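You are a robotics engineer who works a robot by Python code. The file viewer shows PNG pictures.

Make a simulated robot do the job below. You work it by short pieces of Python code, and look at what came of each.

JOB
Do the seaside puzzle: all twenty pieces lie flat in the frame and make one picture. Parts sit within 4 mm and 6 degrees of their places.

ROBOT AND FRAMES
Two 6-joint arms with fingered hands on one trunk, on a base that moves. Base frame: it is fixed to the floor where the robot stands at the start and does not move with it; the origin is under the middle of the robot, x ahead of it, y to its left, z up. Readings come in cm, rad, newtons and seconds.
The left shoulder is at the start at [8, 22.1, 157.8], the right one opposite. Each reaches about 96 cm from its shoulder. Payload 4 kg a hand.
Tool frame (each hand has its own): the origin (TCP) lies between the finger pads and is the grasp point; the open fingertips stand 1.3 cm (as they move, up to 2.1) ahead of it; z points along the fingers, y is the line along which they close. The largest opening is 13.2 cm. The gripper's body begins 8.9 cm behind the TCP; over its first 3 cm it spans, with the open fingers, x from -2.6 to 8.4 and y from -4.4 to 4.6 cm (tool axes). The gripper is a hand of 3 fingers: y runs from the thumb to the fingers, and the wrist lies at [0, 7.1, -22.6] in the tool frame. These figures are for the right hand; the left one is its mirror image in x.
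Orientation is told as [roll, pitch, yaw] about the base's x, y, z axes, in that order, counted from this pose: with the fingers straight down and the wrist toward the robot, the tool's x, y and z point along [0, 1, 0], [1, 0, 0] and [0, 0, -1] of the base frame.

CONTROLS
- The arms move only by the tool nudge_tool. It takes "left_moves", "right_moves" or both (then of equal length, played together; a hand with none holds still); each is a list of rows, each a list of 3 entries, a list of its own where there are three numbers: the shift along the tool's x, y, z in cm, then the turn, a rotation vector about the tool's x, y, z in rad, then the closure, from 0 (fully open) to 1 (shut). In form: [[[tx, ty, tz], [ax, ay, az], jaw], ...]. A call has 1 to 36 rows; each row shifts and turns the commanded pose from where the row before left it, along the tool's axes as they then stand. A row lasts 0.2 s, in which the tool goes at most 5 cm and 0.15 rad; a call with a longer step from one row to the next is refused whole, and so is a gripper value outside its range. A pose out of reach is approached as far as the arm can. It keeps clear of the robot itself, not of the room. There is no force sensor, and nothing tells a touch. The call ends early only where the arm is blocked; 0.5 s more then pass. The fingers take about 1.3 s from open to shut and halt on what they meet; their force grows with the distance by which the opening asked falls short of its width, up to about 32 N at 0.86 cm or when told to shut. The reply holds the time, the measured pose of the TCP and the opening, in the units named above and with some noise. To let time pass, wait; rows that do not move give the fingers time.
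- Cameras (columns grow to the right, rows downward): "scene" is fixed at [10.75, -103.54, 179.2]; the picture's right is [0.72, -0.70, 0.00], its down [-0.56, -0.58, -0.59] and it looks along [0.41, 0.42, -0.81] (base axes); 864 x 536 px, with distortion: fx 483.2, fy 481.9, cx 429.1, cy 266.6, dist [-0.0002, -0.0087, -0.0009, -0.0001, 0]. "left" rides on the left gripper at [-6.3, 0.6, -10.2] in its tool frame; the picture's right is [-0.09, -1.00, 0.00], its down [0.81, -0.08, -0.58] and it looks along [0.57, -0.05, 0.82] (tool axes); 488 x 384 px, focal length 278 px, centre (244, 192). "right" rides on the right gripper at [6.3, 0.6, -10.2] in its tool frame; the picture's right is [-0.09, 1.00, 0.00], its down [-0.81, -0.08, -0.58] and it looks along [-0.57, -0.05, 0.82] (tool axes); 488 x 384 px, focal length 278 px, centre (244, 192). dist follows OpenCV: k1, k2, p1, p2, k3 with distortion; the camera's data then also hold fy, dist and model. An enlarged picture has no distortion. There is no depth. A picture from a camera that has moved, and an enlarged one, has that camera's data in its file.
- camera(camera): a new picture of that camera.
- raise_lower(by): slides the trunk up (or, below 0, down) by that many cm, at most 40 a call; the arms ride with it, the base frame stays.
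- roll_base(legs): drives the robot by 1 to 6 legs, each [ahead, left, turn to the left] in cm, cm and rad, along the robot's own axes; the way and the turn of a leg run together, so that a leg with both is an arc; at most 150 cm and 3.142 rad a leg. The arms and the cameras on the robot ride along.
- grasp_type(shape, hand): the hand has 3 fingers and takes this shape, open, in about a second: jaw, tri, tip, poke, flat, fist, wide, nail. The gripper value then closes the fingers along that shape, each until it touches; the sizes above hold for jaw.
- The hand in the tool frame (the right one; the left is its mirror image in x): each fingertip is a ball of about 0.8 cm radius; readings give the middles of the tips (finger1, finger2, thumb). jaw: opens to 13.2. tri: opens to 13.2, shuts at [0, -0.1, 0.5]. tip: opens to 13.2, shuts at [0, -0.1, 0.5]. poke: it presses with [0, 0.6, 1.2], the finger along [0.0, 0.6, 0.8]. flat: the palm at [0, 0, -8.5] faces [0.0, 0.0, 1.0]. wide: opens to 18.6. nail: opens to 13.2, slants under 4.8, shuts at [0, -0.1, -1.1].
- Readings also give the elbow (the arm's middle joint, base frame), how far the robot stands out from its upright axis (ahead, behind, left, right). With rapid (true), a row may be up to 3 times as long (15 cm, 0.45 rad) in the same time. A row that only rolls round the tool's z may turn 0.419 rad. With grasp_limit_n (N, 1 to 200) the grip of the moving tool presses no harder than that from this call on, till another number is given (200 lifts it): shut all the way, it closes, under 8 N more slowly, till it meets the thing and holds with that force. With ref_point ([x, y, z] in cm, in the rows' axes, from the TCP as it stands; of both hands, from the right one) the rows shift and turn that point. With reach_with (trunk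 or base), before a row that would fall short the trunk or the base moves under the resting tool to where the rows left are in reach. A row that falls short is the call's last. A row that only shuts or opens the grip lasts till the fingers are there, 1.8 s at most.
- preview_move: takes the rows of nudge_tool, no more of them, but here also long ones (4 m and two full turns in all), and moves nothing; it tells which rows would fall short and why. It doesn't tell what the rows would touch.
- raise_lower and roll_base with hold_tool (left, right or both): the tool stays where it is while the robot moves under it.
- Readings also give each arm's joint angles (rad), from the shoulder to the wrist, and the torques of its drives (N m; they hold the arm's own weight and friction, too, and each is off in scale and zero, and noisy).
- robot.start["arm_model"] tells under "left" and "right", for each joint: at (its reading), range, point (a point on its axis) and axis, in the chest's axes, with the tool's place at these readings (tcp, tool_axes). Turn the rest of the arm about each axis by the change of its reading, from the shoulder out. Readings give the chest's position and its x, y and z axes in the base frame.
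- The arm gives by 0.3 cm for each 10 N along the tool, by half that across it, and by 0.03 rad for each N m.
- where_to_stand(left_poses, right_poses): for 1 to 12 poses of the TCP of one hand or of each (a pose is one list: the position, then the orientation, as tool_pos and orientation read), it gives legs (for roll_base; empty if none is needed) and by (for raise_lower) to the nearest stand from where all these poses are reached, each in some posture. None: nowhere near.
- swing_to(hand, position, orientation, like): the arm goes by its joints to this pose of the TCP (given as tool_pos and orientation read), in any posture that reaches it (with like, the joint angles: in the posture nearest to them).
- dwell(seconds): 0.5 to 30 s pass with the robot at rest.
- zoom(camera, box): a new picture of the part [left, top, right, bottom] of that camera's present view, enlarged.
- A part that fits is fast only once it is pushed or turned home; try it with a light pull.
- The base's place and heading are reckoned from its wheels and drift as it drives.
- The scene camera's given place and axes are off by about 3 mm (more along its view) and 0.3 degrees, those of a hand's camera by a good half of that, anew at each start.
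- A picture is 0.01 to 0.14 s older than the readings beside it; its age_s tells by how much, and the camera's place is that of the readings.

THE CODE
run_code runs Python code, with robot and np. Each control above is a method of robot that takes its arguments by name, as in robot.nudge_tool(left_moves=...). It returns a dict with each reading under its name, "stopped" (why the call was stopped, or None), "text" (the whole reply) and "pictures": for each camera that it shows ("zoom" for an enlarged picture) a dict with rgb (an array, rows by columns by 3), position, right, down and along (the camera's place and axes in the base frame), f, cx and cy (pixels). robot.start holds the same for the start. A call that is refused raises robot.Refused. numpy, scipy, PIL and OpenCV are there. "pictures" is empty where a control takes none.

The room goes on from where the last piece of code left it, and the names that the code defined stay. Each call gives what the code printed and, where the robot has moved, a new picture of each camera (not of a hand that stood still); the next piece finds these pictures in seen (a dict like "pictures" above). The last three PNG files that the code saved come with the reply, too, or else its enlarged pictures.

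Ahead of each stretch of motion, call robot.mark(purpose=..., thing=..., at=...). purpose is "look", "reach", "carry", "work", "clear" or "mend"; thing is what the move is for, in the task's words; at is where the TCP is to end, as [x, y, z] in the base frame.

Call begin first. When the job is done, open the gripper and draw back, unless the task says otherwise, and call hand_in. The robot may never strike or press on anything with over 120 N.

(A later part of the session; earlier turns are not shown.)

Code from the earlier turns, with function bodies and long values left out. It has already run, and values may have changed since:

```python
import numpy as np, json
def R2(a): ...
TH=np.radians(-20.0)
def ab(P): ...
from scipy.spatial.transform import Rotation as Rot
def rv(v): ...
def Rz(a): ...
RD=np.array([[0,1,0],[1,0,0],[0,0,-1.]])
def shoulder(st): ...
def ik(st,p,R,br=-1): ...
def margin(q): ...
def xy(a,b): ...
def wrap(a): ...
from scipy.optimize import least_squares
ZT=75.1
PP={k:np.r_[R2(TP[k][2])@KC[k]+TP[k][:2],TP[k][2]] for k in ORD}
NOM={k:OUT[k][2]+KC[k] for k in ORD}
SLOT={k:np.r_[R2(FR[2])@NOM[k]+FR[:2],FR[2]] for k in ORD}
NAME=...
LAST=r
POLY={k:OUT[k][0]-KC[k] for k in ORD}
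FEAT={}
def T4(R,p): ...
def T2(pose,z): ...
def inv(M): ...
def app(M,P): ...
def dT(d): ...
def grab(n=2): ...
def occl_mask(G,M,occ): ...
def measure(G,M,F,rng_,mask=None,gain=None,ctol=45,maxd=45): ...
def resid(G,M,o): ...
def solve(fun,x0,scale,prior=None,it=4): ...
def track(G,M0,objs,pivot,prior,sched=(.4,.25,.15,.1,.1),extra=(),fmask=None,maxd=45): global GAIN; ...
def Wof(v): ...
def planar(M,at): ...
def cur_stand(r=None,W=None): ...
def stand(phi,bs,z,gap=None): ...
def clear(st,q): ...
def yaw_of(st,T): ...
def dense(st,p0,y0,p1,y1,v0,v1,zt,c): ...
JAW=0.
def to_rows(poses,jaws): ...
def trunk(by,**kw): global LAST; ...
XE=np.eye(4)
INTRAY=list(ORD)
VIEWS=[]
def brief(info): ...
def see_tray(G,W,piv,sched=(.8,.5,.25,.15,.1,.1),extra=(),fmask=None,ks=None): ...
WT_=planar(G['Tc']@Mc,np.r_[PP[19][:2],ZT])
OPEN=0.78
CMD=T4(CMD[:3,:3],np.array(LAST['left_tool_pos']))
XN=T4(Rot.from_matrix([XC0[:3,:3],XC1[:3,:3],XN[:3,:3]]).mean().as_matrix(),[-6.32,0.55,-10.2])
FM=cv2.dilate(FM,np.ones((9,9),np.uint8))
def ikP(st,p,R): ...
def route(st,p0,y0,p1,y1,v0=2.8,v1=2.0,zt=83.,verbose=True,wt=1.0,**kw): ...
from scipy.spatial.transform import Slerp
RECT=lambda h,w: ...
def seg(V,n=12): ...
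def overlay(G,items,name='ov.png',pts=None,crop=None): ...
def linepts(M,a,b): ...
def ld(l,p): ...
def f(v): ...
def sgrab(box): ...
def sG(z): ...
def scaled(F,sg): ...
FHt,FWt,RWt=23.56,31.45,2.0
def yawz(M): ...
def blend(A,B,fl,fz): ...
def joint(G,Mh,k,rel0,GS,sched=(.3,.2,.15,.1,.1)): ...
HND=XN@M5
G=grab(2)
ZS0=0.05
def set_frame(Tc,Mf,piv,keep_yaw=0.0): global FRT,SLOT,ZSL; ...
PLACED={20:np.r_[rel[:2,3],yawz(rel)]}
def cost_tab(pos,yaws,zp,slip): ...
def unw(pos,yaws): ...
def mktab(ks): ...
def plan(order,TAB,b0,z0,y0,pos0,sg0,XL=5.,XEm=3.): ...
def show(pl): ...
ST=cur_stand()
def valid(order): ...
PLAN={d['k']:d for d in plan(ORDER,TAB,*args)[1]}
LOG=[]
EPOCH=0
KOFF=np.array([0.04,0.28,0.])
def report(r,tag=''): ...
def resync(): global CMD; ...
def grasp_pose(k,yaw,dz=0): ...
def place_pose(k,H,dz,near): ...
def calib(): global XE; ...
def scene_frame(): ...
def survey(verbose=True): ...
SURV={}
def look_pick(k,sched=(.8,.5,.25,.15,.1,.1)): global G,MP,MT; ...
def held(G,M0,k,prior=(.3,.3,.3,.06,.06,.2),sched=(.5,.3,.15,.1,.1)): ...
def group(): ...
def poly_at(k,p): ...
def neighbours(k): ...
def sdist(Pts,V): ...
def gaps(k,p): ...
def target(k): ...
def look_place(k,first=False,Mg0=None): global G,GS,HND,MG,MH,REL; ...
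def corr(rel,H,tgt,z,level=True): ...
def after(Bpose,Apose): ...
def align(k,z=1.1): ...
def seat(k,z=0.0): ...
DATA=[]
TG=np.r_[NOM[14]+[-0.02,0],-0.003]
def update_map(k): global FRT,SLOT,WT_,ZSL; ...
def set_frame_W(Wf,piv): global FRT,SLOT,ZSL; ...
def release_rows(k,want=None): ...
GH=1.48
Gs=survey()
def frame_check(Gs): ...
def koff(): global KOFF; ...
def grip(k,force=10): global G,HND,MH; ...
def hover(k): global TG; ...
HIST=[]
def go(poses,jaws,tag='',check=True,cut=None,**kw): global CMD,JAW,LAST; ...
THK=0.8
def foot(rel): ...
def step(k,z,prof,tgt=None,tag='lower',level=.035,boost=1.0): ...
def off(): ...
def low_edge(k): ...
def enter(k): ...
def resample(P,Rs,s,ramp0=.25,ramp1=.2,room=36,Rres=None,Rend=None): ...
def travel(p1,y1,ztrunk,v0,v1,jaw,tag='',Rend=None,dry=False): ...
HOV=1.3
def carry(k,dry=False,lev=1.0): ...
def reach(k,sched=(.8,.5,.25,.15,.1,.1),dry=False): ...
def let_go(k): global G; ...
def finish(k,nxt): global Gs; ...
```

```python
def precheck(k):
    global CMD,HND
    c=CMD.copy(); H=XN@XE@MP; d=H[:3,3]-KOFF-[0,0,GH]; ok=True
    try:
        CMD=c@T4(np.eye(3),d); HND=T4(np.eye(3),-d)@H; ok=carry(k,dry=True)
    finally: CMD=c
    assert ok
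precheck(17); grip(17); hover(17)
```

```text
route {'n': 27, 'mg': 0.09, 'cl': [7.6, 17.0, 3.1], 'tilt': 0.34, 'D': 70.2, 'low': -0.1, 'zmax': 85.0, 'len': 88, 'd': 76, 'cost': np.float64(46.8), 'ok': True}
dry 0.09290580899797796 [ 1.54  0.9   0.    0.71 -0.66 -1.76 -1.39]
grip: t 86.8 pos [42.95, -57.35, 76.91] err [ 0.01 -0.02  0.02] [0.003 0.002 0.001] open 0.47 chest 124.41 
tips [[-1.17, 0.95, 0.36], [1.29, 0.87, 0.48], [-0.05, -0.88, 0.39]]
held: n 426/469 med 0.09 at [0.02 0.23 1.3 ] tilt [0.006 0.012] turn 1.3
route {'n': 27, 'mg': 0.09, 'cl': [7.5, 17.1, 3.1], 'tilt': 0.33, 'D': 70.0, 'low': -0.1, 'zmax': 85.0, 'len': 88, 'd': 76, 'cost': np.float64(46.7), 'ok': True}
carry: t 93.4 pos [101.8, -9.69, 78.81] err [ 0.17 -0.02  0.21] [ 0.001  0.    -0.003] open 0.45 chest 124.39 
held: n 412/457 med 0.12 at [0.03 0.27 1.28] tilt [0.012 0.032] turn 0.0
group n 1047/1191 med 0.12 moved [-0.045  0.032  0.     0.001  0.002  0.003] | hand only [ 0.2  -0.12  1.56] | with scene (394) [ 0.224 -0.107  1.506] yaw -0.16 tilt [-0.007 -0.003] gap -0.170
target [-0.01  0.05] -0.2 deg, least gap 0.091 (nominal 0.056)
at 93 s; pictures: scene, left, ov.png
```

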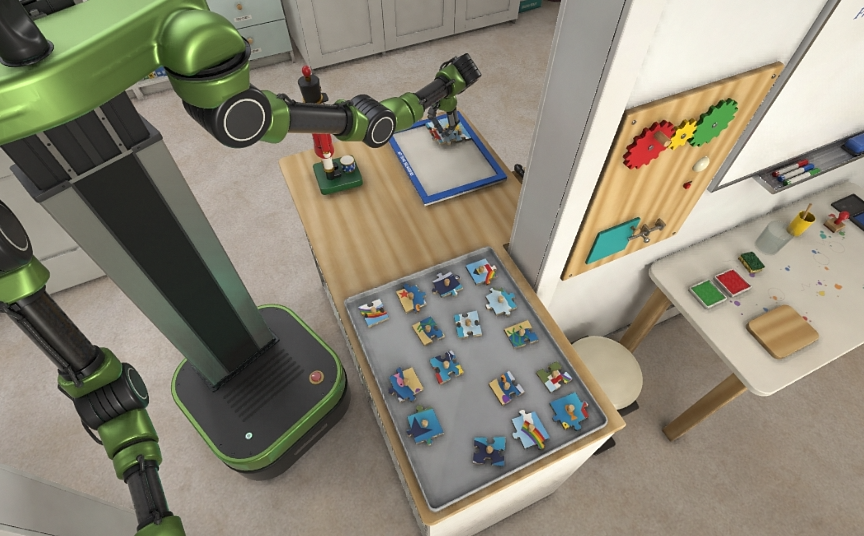

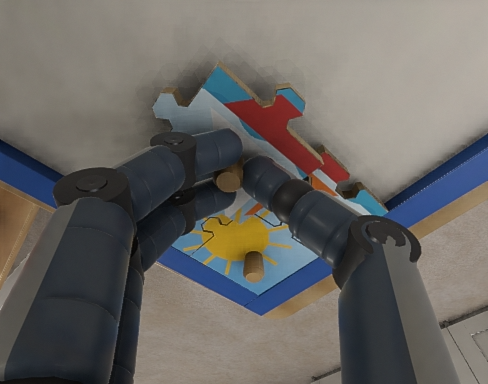

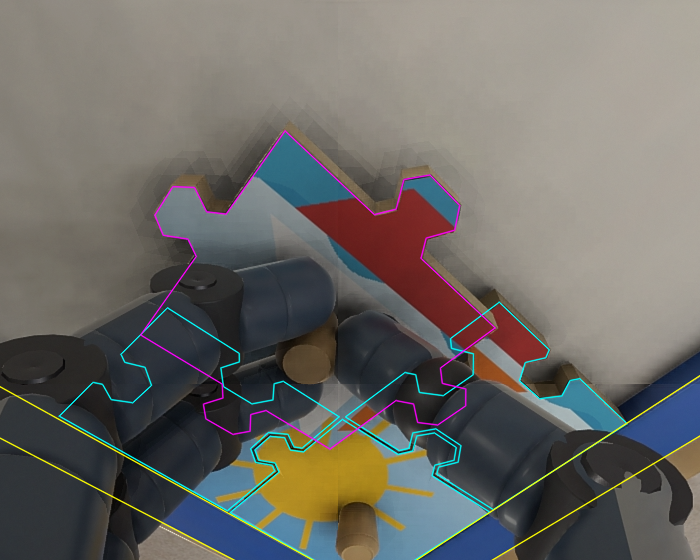

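```python
OK=enter(17)
```

```text
lower: t 94.2 pos [101.5, -9.42, 78.29] err [0.05 0.03 0.18] [0.001 0.    0.001] open 0.45 chest 124.39 
held: n 406/458 med 0.11 at [0.03 0.27 1.28] tilt [0.013 0.035] turn -0.1
group n 1166/1291 med 0.14 moved [ 0.024  0.026  0.104 -0.    -0.001 -0.002] | hand only [-0.06  0.02  0.97] | with scene (460) [-0.011  0.027  0.898] yaw 0.03 tilt [-0.    -0.008] gap 0.062
  asked [-0.24  0.16 -0.49]  missed by [ 0.   -0.02 -0.12] 0.22 foot gap 0.064
lower: t 95.2 pos [101.45, -9.45, 77.62] err [-0.01 -0.02 -0.01] [ 0.    -0.001  0.003] open 0.45 chest 124.39 
held: n 407/457 med 0.09 at [0.03 0.28 1.29] tilt [0.012 0.039] turn -0.2
group n 1145/1316 med 0.11 moved [ 0.028 -0.057  0.017  0.001  0.    -0.002] | hand only [-0.05  0.11  0.45] | with scene (473) [-0.03   0.119  0.39 ] yaw -0.12 tilt [ 0.   -0.01] gap 0.080
  asked [ 0.    0.03 -0.48]  missed by [-0.02  0.06 -0.03] 0.08 foot gap 0.077
entered
at 95 s; pictures: scene, left, ov.png
```

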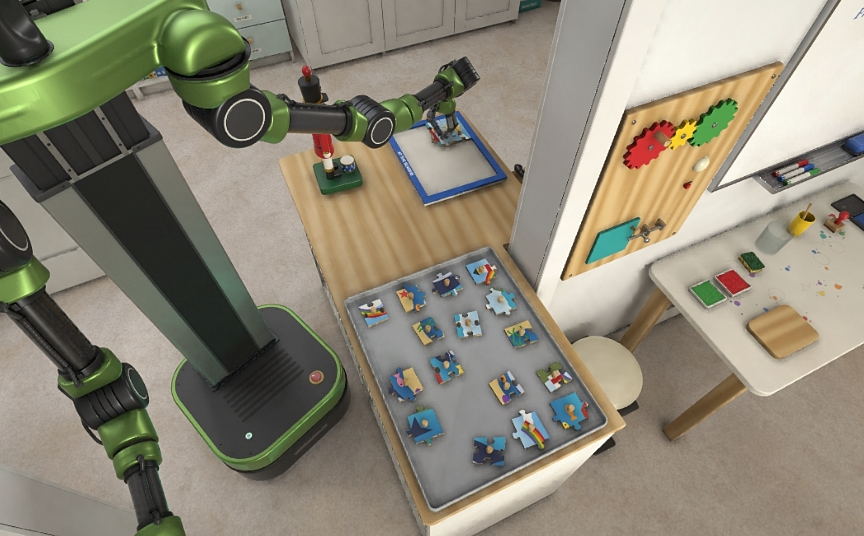

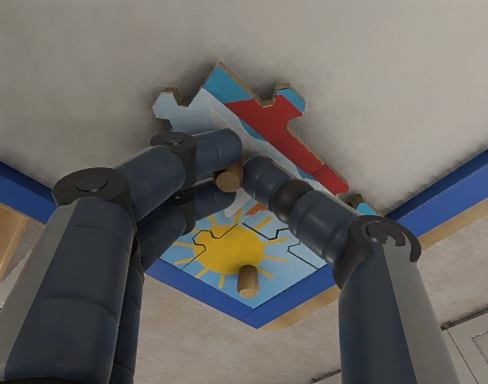

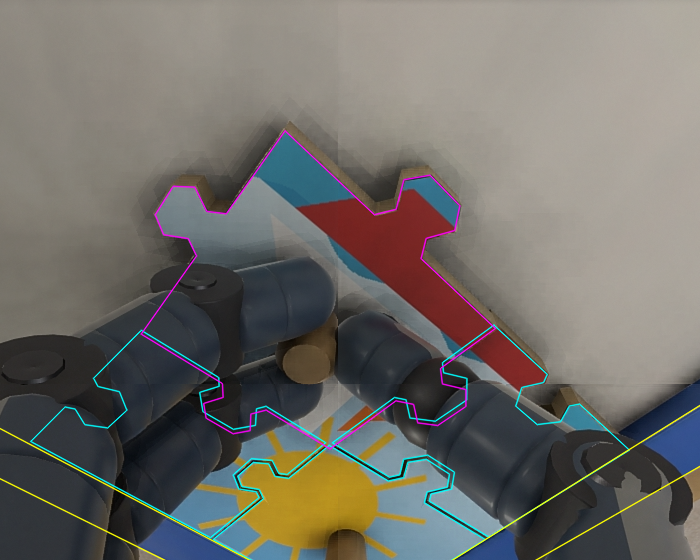

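```python
def let_go(k,up=()):
    f=foot(REL); PLACED[k]=f.copy(); d=R2(FRT[2]+yawz(WT_))@np.clip(TG[:2]-f[:2],-.06,.06); dz=min(ZS0+.1-.5*low_edge(k)-REL[2,3],0)
    mv=lambda a,z:T4(np.eye(3),[a*d[0],a*d[1],z])@CMD; poses=[mv(.7,.7*dz),mv(1,dz),mv(1,dz),mv(1,dz+.3)]+[mv(1,dz+u) for u in up]
    robot.mark(purpose="clear",thing=NAME[k],at=poses[-1][:3,3].round(1).tolist())
    go(poses,[1.,1.]+[OPEN]*(len(poses)-2),'let go')
def shift_base(b):
    global CMD,LAST,WT_,EPOCH,ST
    st=cur_stand(); db=b-ab(shoulder(st))[1]; dm=xy(0,db); d=R2(st[2]).T@dm; old=LAST; Cm=inv(WT_)@CMD
    r=robot.roll_base(legs=[[float(d[0]),float(d[1]),0.]]); LAST=r; print('base',r['stopped'],r['robot x, y, heading'],'asked',d.round(2))
    dy=wrap(r['robot x, y, heading'][2]-old['robot x, y, heading'][2]); pa=np.r_[old['robot x, y, heading'][:2],0]; pb=np.r_[r['robot x, y, heading'][:2],0]
    CMD=T4(Rz(dy),pb-Rz(dy)@pa)@CMD; LOG.clear(); report(r,'base'); EPOCH+=1
    print('odometry says',(R2(old['robot x, y, heading'][2]).T@(pb-pa)[:2]).round(2),round(dy,4))
    if r['stopped']: raise RuntimeError(r['text'])
VIEWS.append(dict(Tc=G['Tc'],M=MG,g='F',e=EPOCH,w=.7)); update_map(10); koff()
let_go(17,up=(1.3,3.0,4.4,5.0))
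robot.mark(purpose="reach",thing=NAME[10],at=app(WT_,grasp_pose(10,PLAN[10]['py'])).round(1).tolist())
shift_base(PLAN[10]['pb'])
G=grab(2); Mr=inv(G['Tc']@XE)@WT_@T2(FRT,ZSL)
MG,ig=track(G,Mr,group(),np.r_[NOM[7],0],[1,1,.2,.004,.004,.03],(1.0,.7,.4,.25,.15,.1,.1),maxd=45); print(brief(ig))
overlay(G,[(MG@T2(p,ZS0),POLY[j],(0,255,255)) for j,p in PLACED.items()]+[(MG,RECT(FHt,FWt),(255,255,0)),(MG,RECT(FHt+2*RWt,FWt+2*RWt),(255,255,0))])
```

```text
mount [ 0.127 -0.032  0.021  0.001  0.001  0.   ] rms 0.64
let go: t 97.9 pos [101.51, -9.43, 82.35] err [ 0.05  0.03 -0.12] [ 0.002 -0.001  0.003] open 2.88 chest 124.39 
base None [10.25, -29.58, -1.464] asked [13.98 -5.8 ]
base: t 100.0 pos [97.13, -23.78, 82.26] err [ 0.08 -0.2  -0.21] [ 0.002 -0.001 -0.003] open 2.88 chest 124.34 
odometry says [14.13 -5.82] 0.006
{'x': [-0.1184, 0.5497, -0.179, 0.0017, 0.002, 0.0055], 'sd': [0.0117, 0.0126, 0.0125, 0.0012, 0.0015, 0.0011], 'n': 1085, 'found': 1428, 'tried': 3283, 'med': 0.179}
at 100 s; pictures: scene, right, left, ov.png
```

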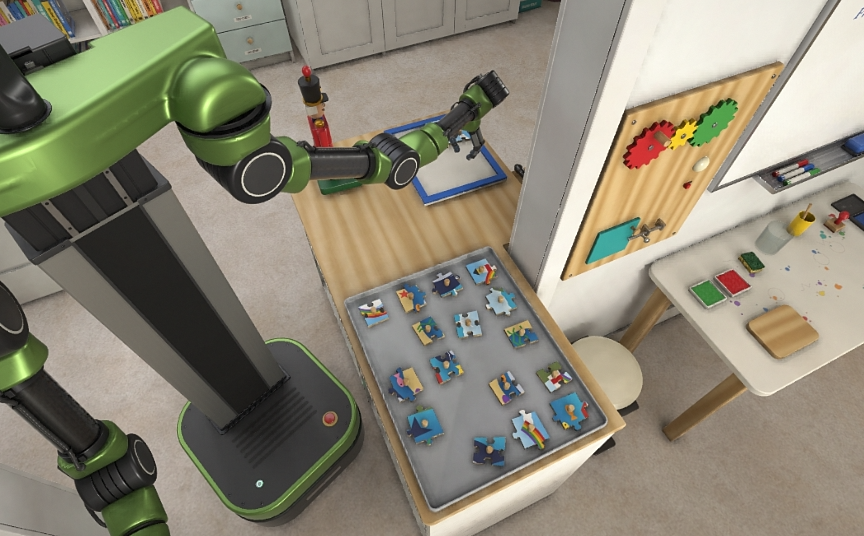

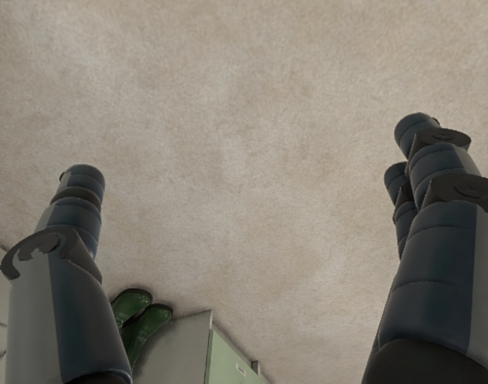

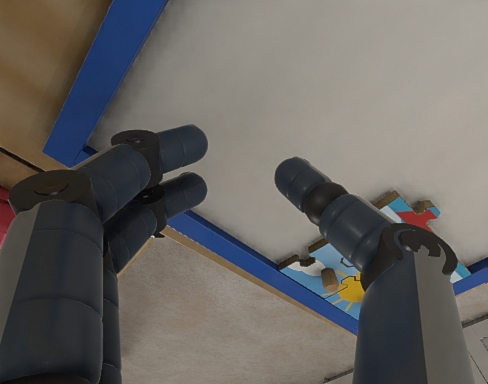

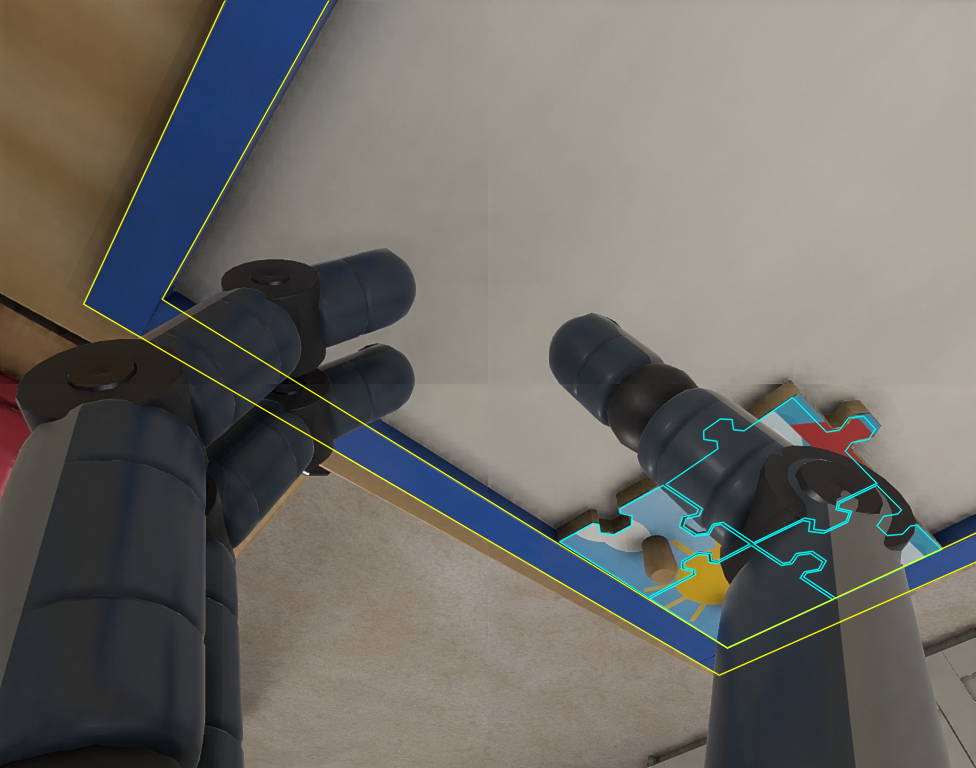

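```python
Wn=G['Tc']@XE@MG@inv(T2(FRT,ZSL)); pv_=np.r_[SLOT[7][:2],ZSL]; Wn=planar(Wn,pv_); Wn[2,3]=WT_[2,3]; WT_=Wn
VIEWS.append(dict(Tc=G['Tc'],M=MG,g='F',e=EPOCH,w=.5)); print(ab(shoulder(cur_stand())).round(1),np.degrees(cur_stand()[2]-TH))
reach(10); Gs=survey(); PLACED.update(SURV); SURV.clear()
update_map(10); precheck(10); grip(10); hover(10)
```

```text
[ 42.8 -24.1 124. ] -67.68139400164647
route {'n': 22, 'mg': 0.06, 'cl': [21.3, 4.9, 4.9], 'tilt': 0.07, 'D': 68.5, 'low': 0.0, 'zmax': 84.9, 'len': 88, 'd': 81, 'cost': np.float64(27.3), 'ok': True}
hover: t 105.6 pos [54.22, -91.96, 79.14] err [ 0.06 -0.18 -0.25] [ 0.002 -0.003 -0.004] open 2.88 chest 124.25 
tray {'x': [-0.3608, 0.0962, -0.0338, 0.0012, 0.0008, -0.0034], 'sd': [0.0042, 0.0054, 0.0103, 0.0014, 0.0009, 0.0006], 'n': 1613, 'found': 1761, 'tried': 2155, 'med': 0.099}
piece [ 0.004 -0.006 -0.002  0.    -0.     0.   ] 636 knob in tool [-0.38  0.17  3.84]
survey 20:(+0.02,+0.03,-0.4|0.78) 14:(-0.05,+0.04,-1.0|0.86) 8:(-0.07,-0.01,+0.3|0.83) 17:(-0.22,+0.02,-1.0|0.87)
mount [ 0.127 -0.032  0.021  0.001  0.001  0.   ] rms 0.6
route {'n': 24, 'mg': 0.07, 'cl': [16.8, 4.9, 5.0], 'tilt': 0.03, 'D': 69.6, 'low': 0.1, 'zmax': 89.0, 'len': 98, 'd': 90, 'cost': np.float64(30.5), 'ok': True}
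dry 0.06924630853237002 [ 1.69  0.98  0.    0.71 -0.2  -1.04 -2.82]
grip: t 107.9 pos [53.97, -91.46, 76.88] err [0.02 0.12 0.08] [ 0.002 -0.003 -0.001] open 0.33 chest 124.25 
tips [[-1.19, 1.08, 0.51], [1.18, 1.02, 0.47], [0.02, -0.64, 0.4]]
held: n 308/326 med 0.06 at [0.   0.43 1.38] tilt [-0.008  0.02 ] turn -4.2
route {'n': 24, 'mg': 0.06, 'cl': [16.9, 5.0, 5.0], 'tilt': 0.03, 'D': 70.0, 'low': 0.1, 'zmax': 88.6, 'len': 99, 'd': 91, 'cost': np.float64(30.7), 'ok': True}
carry: t 114.1 pos [105.33, -16.98, 84.53] err [-0.28  0.08  0.18] [ 0.001  0.    -0.005] open 0.25 chest 124.28 
trunk: t 115.3 pos [105.49, -17.0, 78.73] err [-0.12  0.06  0.3 ] [-0.    -0.001 -0.005] open 0.25 chest 118.6 
held: n 308/316 med 0.07 at [0.03 0.45 1.38] tilt [-0.017  0.036] turn -2.2
group n 819/994 med 0.15 moved [ 0.07  -0.225  0.088  0.001 -0.001 -0.005] | hand only [-0.37  0.14  1.47] | with scene (410) [-0.363  0.143  1.434] yaw -2.02 tilt [-0.011 -0.001] gap -0.116
target [-0.02 -0.01] 0.2 deg, least gap 0.112 (nominal 0.076)
at 115 s; pictures: scene, right, left, ov.png
```

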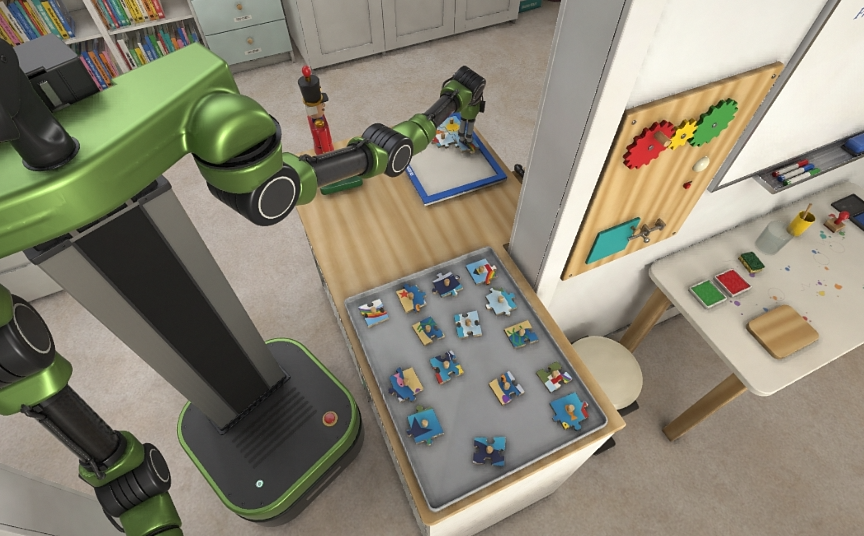

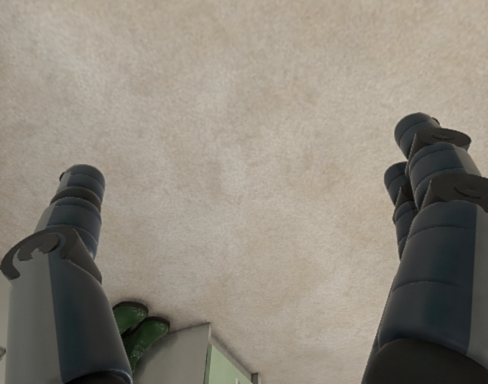

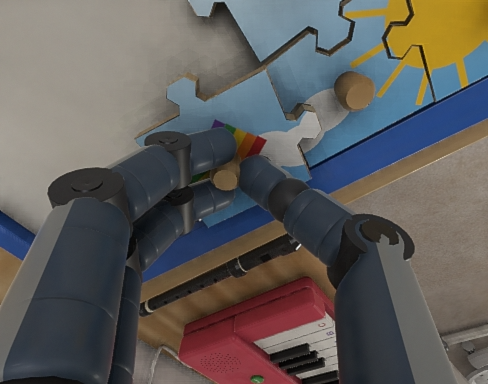

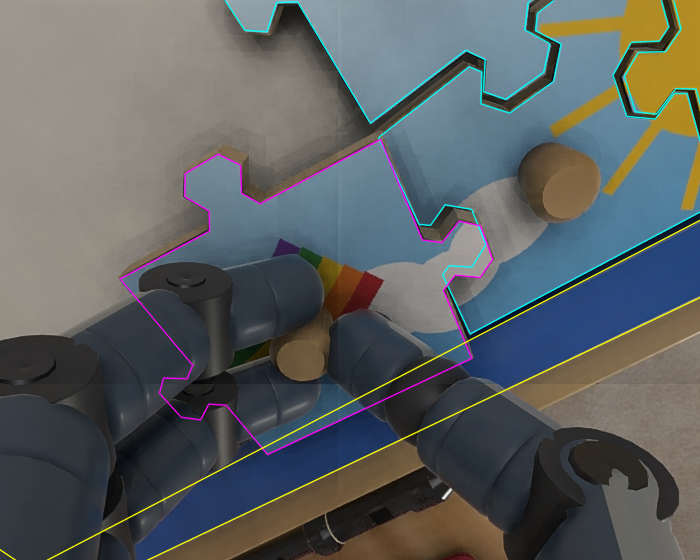

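```python
OK=enter(10)
```

```text
lower: t 116.4 pos [105.65, -17.21, 78.22] err [-0.23  0.08  0.21] [-0.002  0.001 -0.004] open 0.25 chest 118.61 
held: n 304/316 med 0.06 at [0.03 0.45 1.39] tilt [-0.016  0.042] turn -0.1
group n 785/960 med 0.15 moved [-0.033  0.015  0.08   0.001 -0.002 -0.001] | hand only [ 0.   -0.02  0.96] | with scene (422) [ 0.006 -0.021  0.922] yaw 0.24 tilt [-0.011 -0.002] gap 0.087
  asked [ 0.34 -0.16 -0.41]  missed by [ 0.03 -0.01 -0.1 ] 0.02 foot gap 0.083
lower: t 117.6 pos [105.56, -17.21, 77.6] err [-0.28  0.06  0.09] [ 0.     0.002 -0.004] open 0.25 chest 118.61 
held: n 306/316 med 0.07 at [0.03 0.44 1.39] tilt [-0.013  0.044] turn -0.0
group n 769/923 med 0.14 moved [-0.006  0.046  0.009 -0.001 -0.002 -0.001] | hand only [-0.03 -0.05  0.44] | with scene (436) [-0.033 -0.05   0.412] yaw 0.24 tilt [-0.008 -0.001] gap 0.100
  asked [-0.04  0.01 -0.5 ]  missed by [ 0.   -0.04 -0.01] 0.01 foot gap 0.098
entered
at 118 s; pictures: scene, left, ov.png
```

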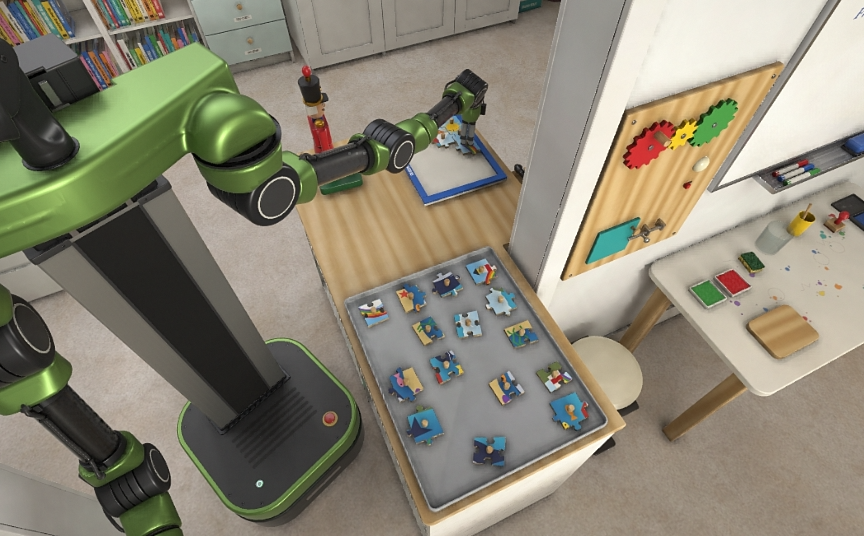

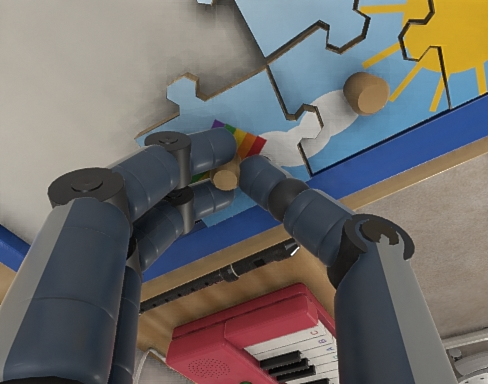

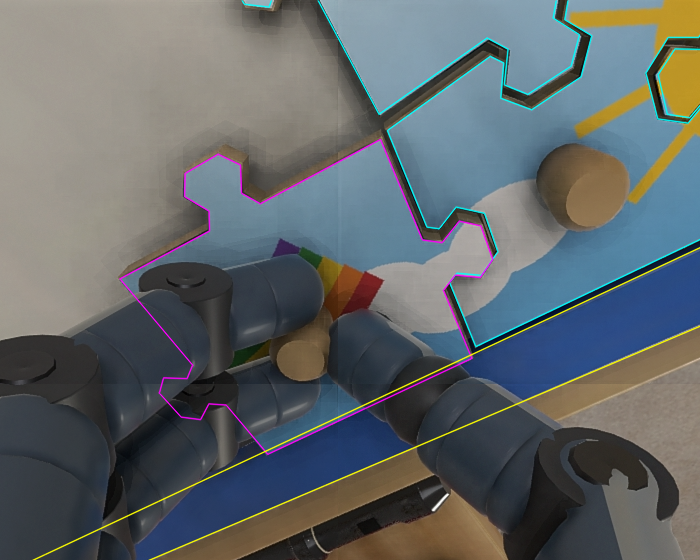

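```python
def let_go(k,up=(),force=3,above=.04):
    global G,MG
    f=foot(REL); PLACED[k]=f.copy(); d=R2(FRT[2]+yawz(WT_))@np.clip(TG[:2]-f[:2],-.06,.06); dz=min(ZS0+above-.3*low_edge(k)-REL[2,3],0)
    mv=lambda a,z:T4(np.eye(3),[a*d[0],a*d[1],z])@CMD; poses=[mv(.6,.6*dz),mv(1,dz),mv(1,dz),mv(1,dz+.3)]+[mv(1,dz+u) for u in up]
    robot.mark(purpose="clear",thing=NAME[k],at=poses[-1][:3,3].round(1).tolist()); A=CMD.copy()
    go(poses,[1.,1.]+[OPEN]*(len(poses)-2),'let go',grasp_limit_n=force)
    G=grab(2); others=[g for g in group() if g[0] is not FEAT[k]]; Mg=after(CMD,A); kn=[(Mg@T2(f,ZS0),'knob',None)]
    MG,ig=track(G,Mg,others,np.r_[NOM[k],0],[.2,.2,.1,.004,.004,.01],(.25,.15,.1),kn,maxd=35)
    Mk,ik_=track(G,MG@T2(f,ZS0),[(FEAT[k],np.eye(4),True)],np.zeros(3),[.3,.3,.1,.03,.03,.05],(.3,.2,.12,.1)); r=inv(MG)@Mk
    print('released at',(r[:3,3]-np.r_[NOM[k],0]).round(2),round(np.degrees(yawz(r)),1),'tilt',r[:2,2].round(3),'n',ik_['n'],'(held at',(f[:2]-NOM[k]).round(2),round(np.degrees(f[2]),1),')')
    PLACED[k]=np.r_[r[:2,3],yawz(r)]
    return abs(r[2,3]-ZS0)<.2 and np.abs(r[:2,2]).max()<.04
def finish(k,nxt,**kw):
    global Gs
    VIEWS.append(dict(Tc=G['Tc'],M=MG,g='F',e=EPOCH,w=.7)); update_map(nxt if nxt else k); koff()
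    assert let_go(k,**kw)
    if nxt: reach(nxt); Gs=survey(); PLACED.update(SURV); SURV.clear()
finish(10,5)
```

```text
mount [ 0.128 -0.039  0.016  0.001  0.001  0.   ] rms 0.6
let go: t 119.5 pos [105.74, -17.18, 77.54] err [ 0.02 -0.   -0.13] [-0.002  0.001 -0.001] open 2.86 chest 118.61 
released at [-0.01  0.02  0.12] 0.3 tilt [-0.008  0.006] n 494 (held at [-0.03 -0.05] 0.2 )
route {'n': 26, 'mg': 0.08, 'cl': [16.9, 4.2, 4.8], 'tilt': 0.49, 'D': 70.1, 'low': 0.1, 'zmax': 105.5, 'len': 112, 'd': 88, 'cost': np.float64(38.5), 'ok': True}
hover: t 125.7 pos [63.52, -94.39, 79.41] err [0.04 0.12 0.03] [ 0.002 -0.007  0.004] open 2.81 chest 118.45 
tray {'x': [-0.1353, 0.1364, -0.053, 0.0017, 0.0017, -0.0003], 'sd': [0.0085, 0.0091, 0.0206, 0.0037, 0.0043, 0.0016], 'n': 833, 'found': 914, 'tried': 1082, 'med': 0.101}
piece [-0.    -0.004 -0.004  0.    -0.     0.003] 410 knob in tool [-0.    0.02  4.09]
survey 20:(+0.02,+0.03,-0.3|0.78) 14:(-0.04,+0.04,-1.0|0.86) 8:(-0.03,+0.01,+0.7|0.83) 17:(-0.18,+0.02,-0.9|0.87) 10:(+0.05,+0.02,+0.6|0.94)
at 126 s; pictures: scene, left, ov.png
```

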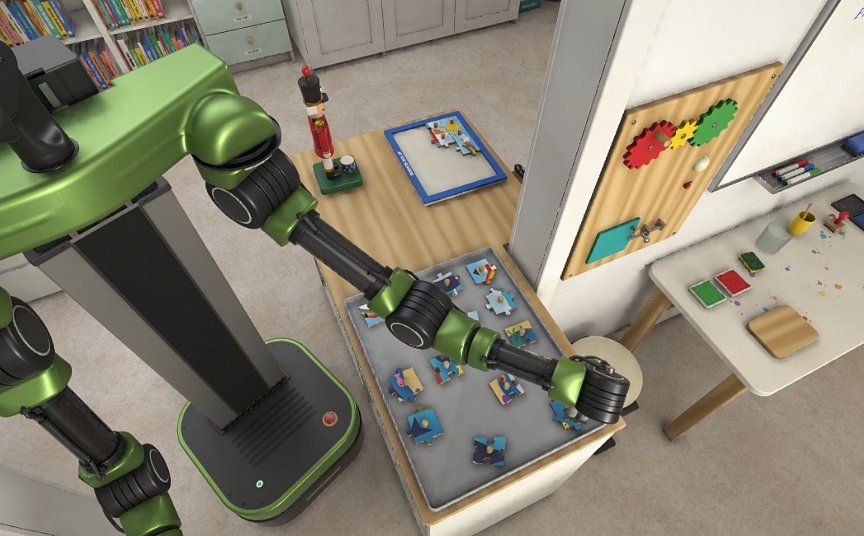

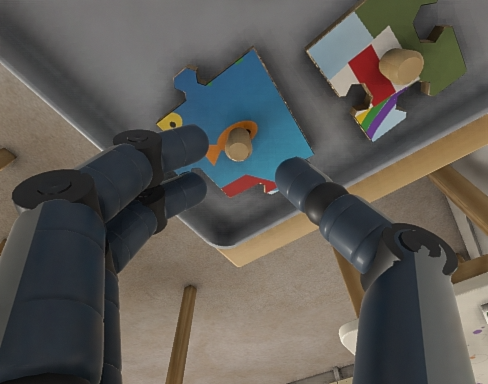

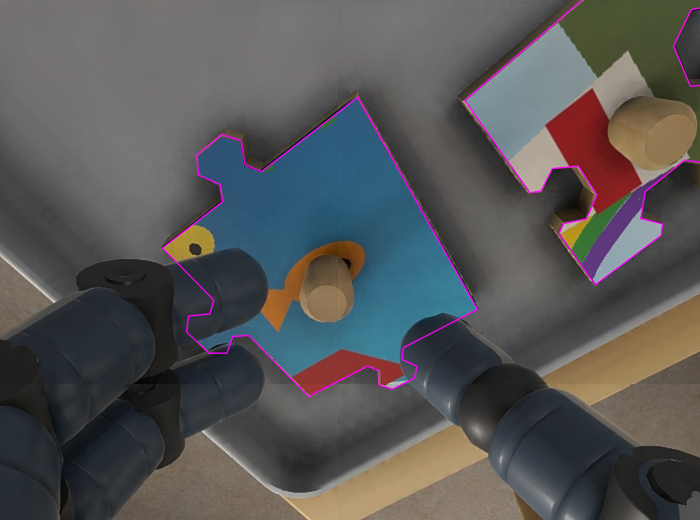

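```python
update_map(5)
def dry_from(k,b,z):
    st=stand_at(b,z); H=XN@XE@MP; d=H[:3,3]-KOFF-[0,0,GH]; Hh=T4(np.eye(3),-d)@H
    T0=inv(WT_)@CMD@T4(np.eye(3),d); st0=cur_stand(); p0=T0[:3,3]+shoulder(st)-shoulder(st0)
    p1,y1=place_pose(k,Hh,HOV,PLAN[k]['sy']); route(st,p0,yaw_of(st0,T0),p1,y1,0,1.8); print(ik(st,p1-[0,0,HOV],Rz(y1)@RD).round(2))
def stand_at(b,z):
    st=cur_stand(); d=xy(0,b-ab(shoulder(st))[1]); return [st[0]+d[0],st[1]+d[1],st[2],z]
print(PLAN[5]); dry_from(5,PLAN[5]['sb'],130)
grip(5,force=8)
robot.mark(purpose="carry",thing=NAME[5],at=app(WT_,np.r_[SLOT[5][:2],ZSL+1.4]).round(1).tolist())
trunk(130-cur_stand()[3]); shift_base(PLAN[5]['sb'])
G=grab(2); MH,_=held(G,MH,5); HND=XN@XE@MH
MT,info=see_tray(G,WT_,app(inv(WT_),CMD[:3,3])*[1,1,0]+[0,0,ZT],(1.,.7,.4,.25,.15,.1,.1),[(MH,'prism',POLY[5])],FM)
overlay(G,[(MT@T2(PP[j],ZT),POLY[j],(255,0,255)) for j in INTRAY],crop=(150,0,976,560))
```

```text
mount [ 0.125 -0.041  0.016  0.001  0.001 -0.   ] rms 0.61
{'k': 5, 'pb': np.float64(-23.8574230596068), 'pz': np.float64(118.0), 'py': np.float64(-2.6478399284024627), 'sb': np.float64(-11.857423059606798), 'sz': np.float64(130.0), 'sy': np.float64(-2.6179938779914944), 'cp': np.float64(0.9129935781901843), 'cs': np.float64(0.8154221591224542), 'gp': np.float64(-1.0), 'gs': np.float64(-1.0)}
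route {'n': 22, 'mg': 0.09, 'cl': [4.7, 5.0, 10.0], 'tilt': 0.02, 'D': 70.0, 'low': 0.1, 'zmax': 88.7, 'len': 90, 'd': 86, 'cost': np.float64(24.8), 'ok': True}
[ 1.77  0.57  0.    1.09 -0.22 -0.99 -2.8 ]
grip: t 128.1 pos [63.79, -94.39, 76.89] err [0.12 0.01 0.17] [ 0.001 -0.005  0.001] open 0.32 chest 118.45 
tips [[-1.21, 0.97, 0.55], [1.28, 0.84, 0.54], [-0.04, -0.89, 0.42]]
held: n 250/270 med 0.07 at [0.   0.27 1.38] tilt [-0.005  0.026] turn -2.3
trunk: t 130.2 pos [63.67, -94.32, 88.68] err [-0.    0.08  0.08] [ 0.001 -0.005  0.001] open 0.31 chest 130.21 
base None [14.11, -17.74, -1.466] asked [-11.72   4.85]
base: t 132.3 pos [67.33, -82.41, 88.68] err [-0.07  0.25  0.08] [ 0.002 -0.007  0.005] open 0.31 chest 130.16 
odometry says [-11.36   5.1 ] -0.002
held: n 247/267 med 0.20 at [-0.02  0.26  1.34] tilt [0.008 0.049] turn -0.5
tray {'x': [-0.0244, -0.1725, -0.0577, -0.0001, -0.0006, 0.0012], 'sd': [0.0089, 0.0086, 0.0448, 0.0077, 0.0054, 0.001], 'n': 566, 'found': 610, 'tried': 668, 'med': 0.07}
at 132 s; pictures: scene, right, left, ov.png
```

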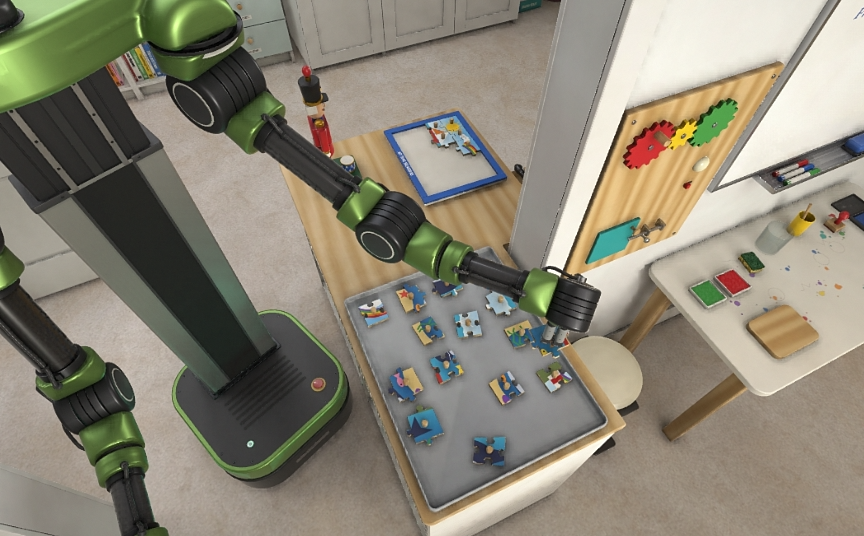

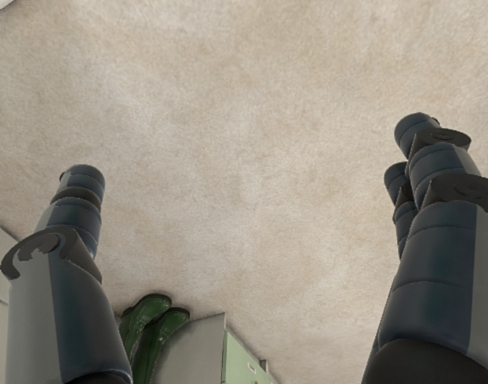

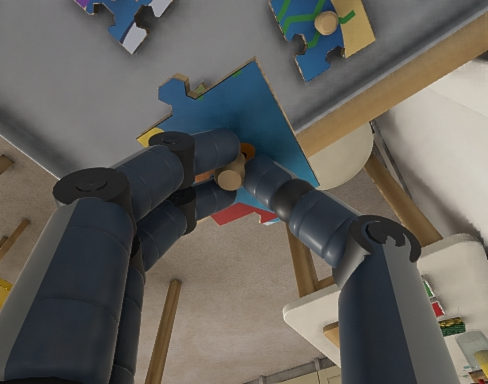

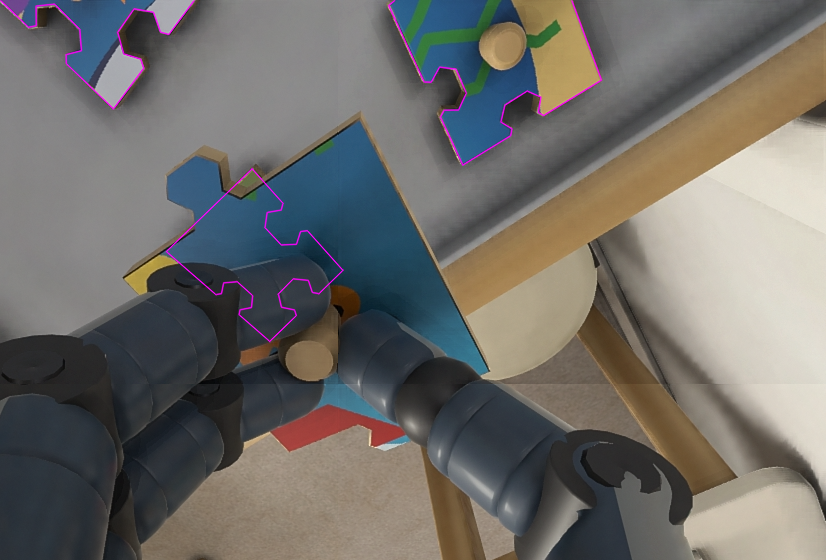

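```python
Wn=planar(G['Tc']@XE@MT,np.r_[PP[3][:2],ZT]); Wn[2,3]=WT_[2,3]; WT_=Wn; VIEWS.append(dict(Tc=G['Tc'],M=MT,g='T',e=EPOCH,w=.5))
print(ab(shoulder(cur_stand())).round(1),np.degrees(cur_stand()[2]-TH))
hover(5)
```

```text
[ 43.2 -11.7 129.8] -67.56454918679964
route {'n': 23, 'mg': 0.1, 'cl': [4.8, 5.0, 10.0], 'tilt': 0.04, 'D': 70.3, 'low': 0.1, 'zmax': 91.5, 'len': 93, 'd': 86, 'cost': np.float64(25.8), 'ok': True}
carry: t 138.1 pos [97.55, -1.21, 78.86] err [-0.52  0.6   0.33] [ 0.005 -0.003  0.002] open 0.35 chest 130.21 
held: n 257/272 med 0.09 at [0.02 0.27 1.37] tilt [0.001 0.055] turn -0.8
group n 2464/2699 med 0.12 moved [ 0.212 -0.117  0.005 -0.002 -0.001 -0.003] | hand only [-0.94  0.36  1.67] | with scene (415) [-0.93   0.341  1.597] yaw -0.70 tilt [-0.014 -0.005] gap -0.235
target [-0.06  0.02] 0.1 deg, least gap 0.090 (nominal 0.033)
at 138 s; pictures: scene, left, ov.png
```

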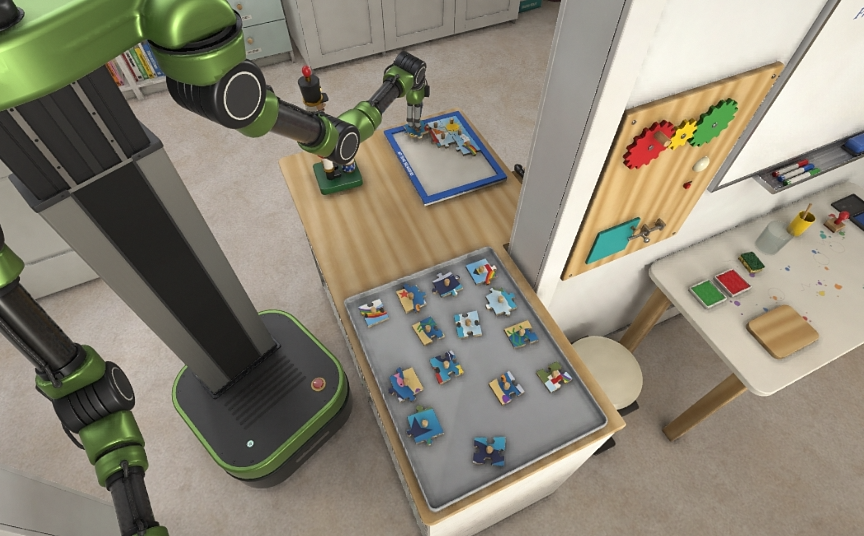

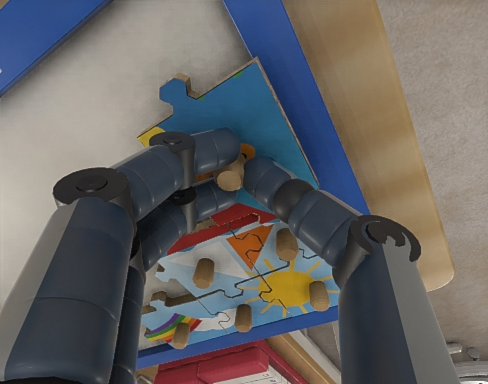

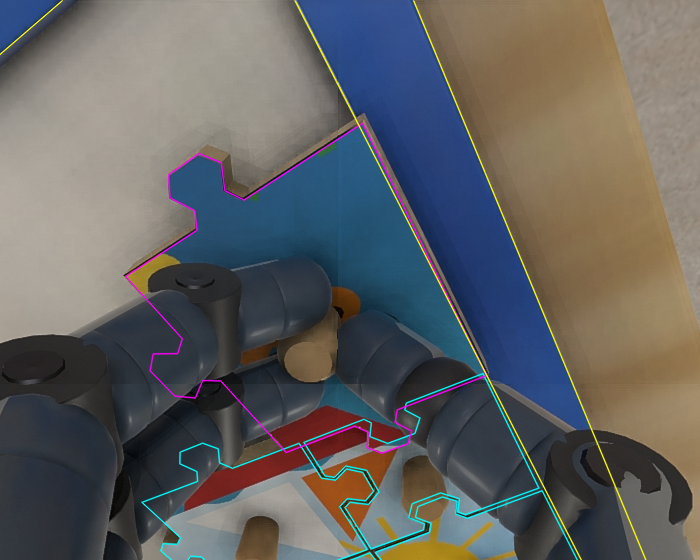

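```python
def resync():
    global CMD
    del LOG[:-24]
    if len(LOG)<2: return
    c=np.mean([C_[:3,3] for C_,T_ in LOG],0); Pv=T4(np.eye(3),c); mk=lambda x:Pv@dT(x)@inv(Pv)
    def res(x):
        E_=mk(x); return np.concatenate([np.r_[(T_[:3,3]-app(E_,C_[:3,3]))/.12,Rot.from_matrix(T_[:3,:3]@(E_@C_)[:3,:3].T).as_rotvec()/.008] for C_,T_ in LOG]+[x[3:]/.005])
    x=least_squares(res,np.zeros(6),x_scale=[1,1,1,.01,.01,.01]).x; E_=mk(x); CMD=E_@CMD; LOG[:]=[(E_@C_,T_) for C_,T_ in LOG]; print('resync',x.round(3))
OK=enter(5)
```

```text
lower: t 138.9 pos [98.24, -1.8, 78.25] err [-0.56  0.58  0.29] [ 0.001 -0.004  0.005] open 0.35 chest 130.21 
held: n 264/271 med 0.08 at [0.03 0.27 1.38] tilt [-0.002  0.055] turn 0.1
group n 2218/2492 med 0.13 moved [-0.01   0.069  0.039  0.003  0.003 -0.003] | hand only [-0.07 -0.03  1.03] | with scene (423) [-0.035 -0.038  0.956] yaw 0.25 tilt [-0.018 -0.002] gap 0.031
  asked [ 0.87 -0.32 -0.58]  missed by [ 0.03 -0.06 -0.06] 0.12 foot gap 0.027
lower: t 140.1 pos [98.28, -1.74, 77.7] err [-0.5   0.56  0.28] [ 0.001 -0.004  0.007] open 0.35 chest 130.21 
held: n 261/271 med 0.12 at [0.03 0.27 1.38] tilt [-0.001  0.056] turn 0.1
group n 2301/2539 med 0.13 moved [ 0.04   0.041 -0.016 -0.001 -0.001 -0.003] | hand only [-0.12  0.01  0.47] | with scene (459) [-0.092 -0.001  0.412] yaw 0.27 tilt [-0.017 -0.003] gap 0.061
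  asked [-0.04  0.08 -0.54]  missed by [-0.02 -0.04 -0.01] 0.13 foot gap 0.066
entered
at 140 s; pictures: scene, left, ov.png
```

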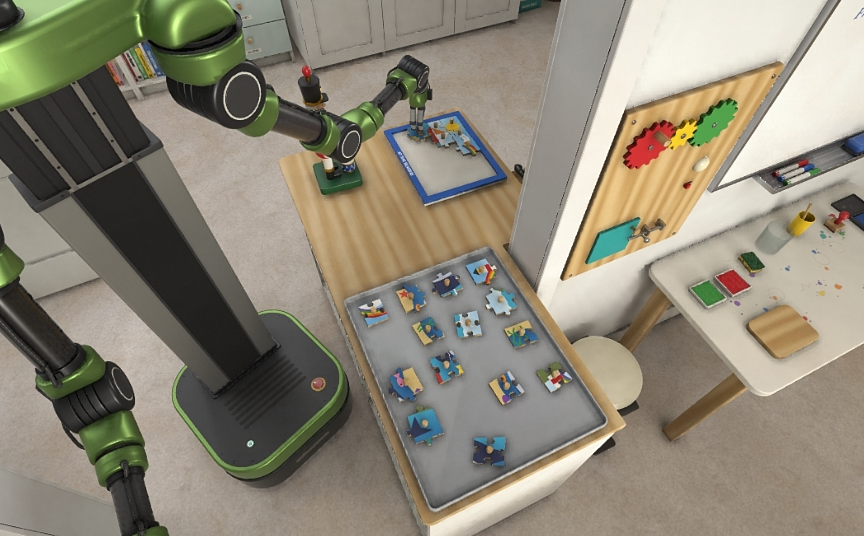

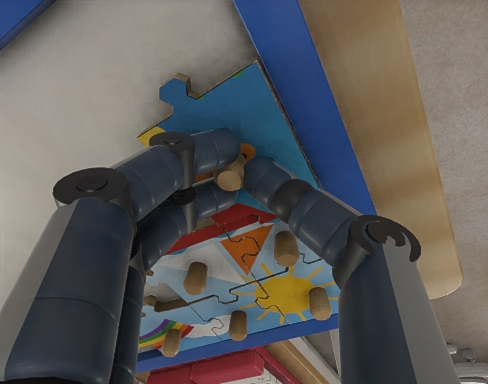

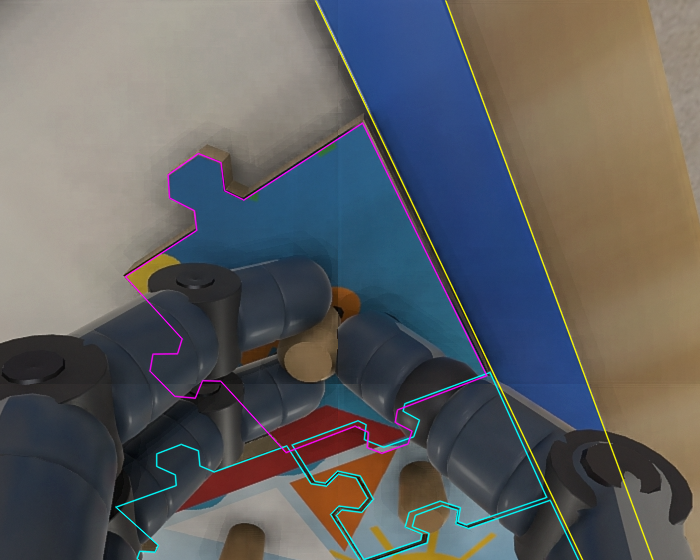

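```python
def fetch(k):
    update_map(k); precheck(k); grip(k,force=8); hover(k)
finish(5,13); fetch(13)
```

```text
mount [ 0.124 -0.041  0.016  0.001  0.001 -0.   ] rms 0.58
resync [-0.414  0.5    0.242  0.002 -0.003  0.006]
let go: t 141.9 pos [98.32, -1.76, 77.68] err [ 0.03 -0.03 -0.04] [ 0.001 -0.002 -0.002] open 3.07 chest 130.2 
released at [-0.04  0.09  0.09] 0.1 tilt [-0.003 -0.004] n 375 (held at [-0.08  0.  ] 0.3 )
route {'n': 22, 'mg': 0.1, 'cl': [4.8, 12.6, 8.7], 'tilt': 0.01, 'D': 65.3, 'low': 0.0, 'zmax': 82.8, 'len': 89, 'd': 83, 'cost': np.float64(25.6), 'ok': True}
hover: t 147.3 pos [49.44, -69.48, 79.34] err [-0.2   0.04  0.02] [ 0.    -0.001  0.002] open 3.01 chest 130.12 
tray {'x': [0.1211, -0.1898, 0.0511, -0.0001, -0.0017, -0.0017], 'sd': [0.0054, 0.0054, 0.0124, 0.0012, 0.0008, 0.0005], 'n': 1457, 'found': 1592, 'tried': 2430, 'med': 0.099}
piece [ 0.002  0.005 -0.007 -0.     0.    -0.001] 489 knob in tool [-0.24 -0.32  3.99]
survey 20:(+0.02,+0.03,-0.3|0.78) 14:(-0.02,+0.04,-0.6|0.89) 8:(-0.03,+0.01,+0.7|0.84) 17:(-0.18,+0.02,-0.9|0.86) 10:(+0.05,+0.02,+0.6|0.94) 5:(-0.01,+0.08,-0.1|0.87)
mount [ 0.113 -0.035  0.017  0.001  0.001 -0.   ] rms 0.58
resync [-0.029  0.002 -0.003 -0.    -0.    -0.001]
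route {'n': 26, 'mg': 0.11, 'cl': [7.3, 13.6, 8.6], 'tilt': 0.0, 'D': 69.3, 'low': 0.0, 'zmax': 82.8, 'len': 85, 'd': 77, 'cost': np.float64(30.5), 'ok': True}
dry 0.1169656307523883 [ 1.62  0.77  0.    0.79 -0.65 -1.78 -1.28]
grip: t 149.9 pos [49.97, -69.79, 76.78] err [-0.04  0.01 -0.03] [ 0.001 -0.001  0.002] open 0.51 chest 130.11 
tips [[-1.23, 1.1, 0.51], [1.22, 1.2, 0.45], [0.03, -0.87, 0.31]]
held: n 316/456 med 0.07 at [0.04 0.4  1.36] tilt [0.008 0.024] turn -1.6
route {'n': 26, 'mg': 0.1, 'cl': [7.2, 13.7, 8.6], 'tilt': 0.0, 'D': 69.4, 'low': 0.0, 'zmax': 82.8, 'len': 85, 'd': 77, 'cost': np.float64(30.6), 'ok': True}
carry: t 155.7 pos [95.95, -7.73, 78.41] err [ 0.12 -0.02 -0.15] [-0.001  0.004  0.004] open 0.42 chest 130.14 
held: n 319/440 med 0.17 at [0.02 0.43 1.29] tilt [0.016 0.04 ] turn -2.1
group n 1737/1956 med 0.14 moved [-0.105  0.076  0.046 -0.001  0.001  0.002] | hand only [ 0.22 -0.27  1.29] | with scene (411) [ 0.243 -0.223  1.192] yaw -1.96 tilt [-0.003 -0.   ] gap -0.440
target [-0.12  0.06] -0.6 deg, least gap 0.061 (nominal -0.090)
at 156 s; pictures: scene, left, ov.png
```

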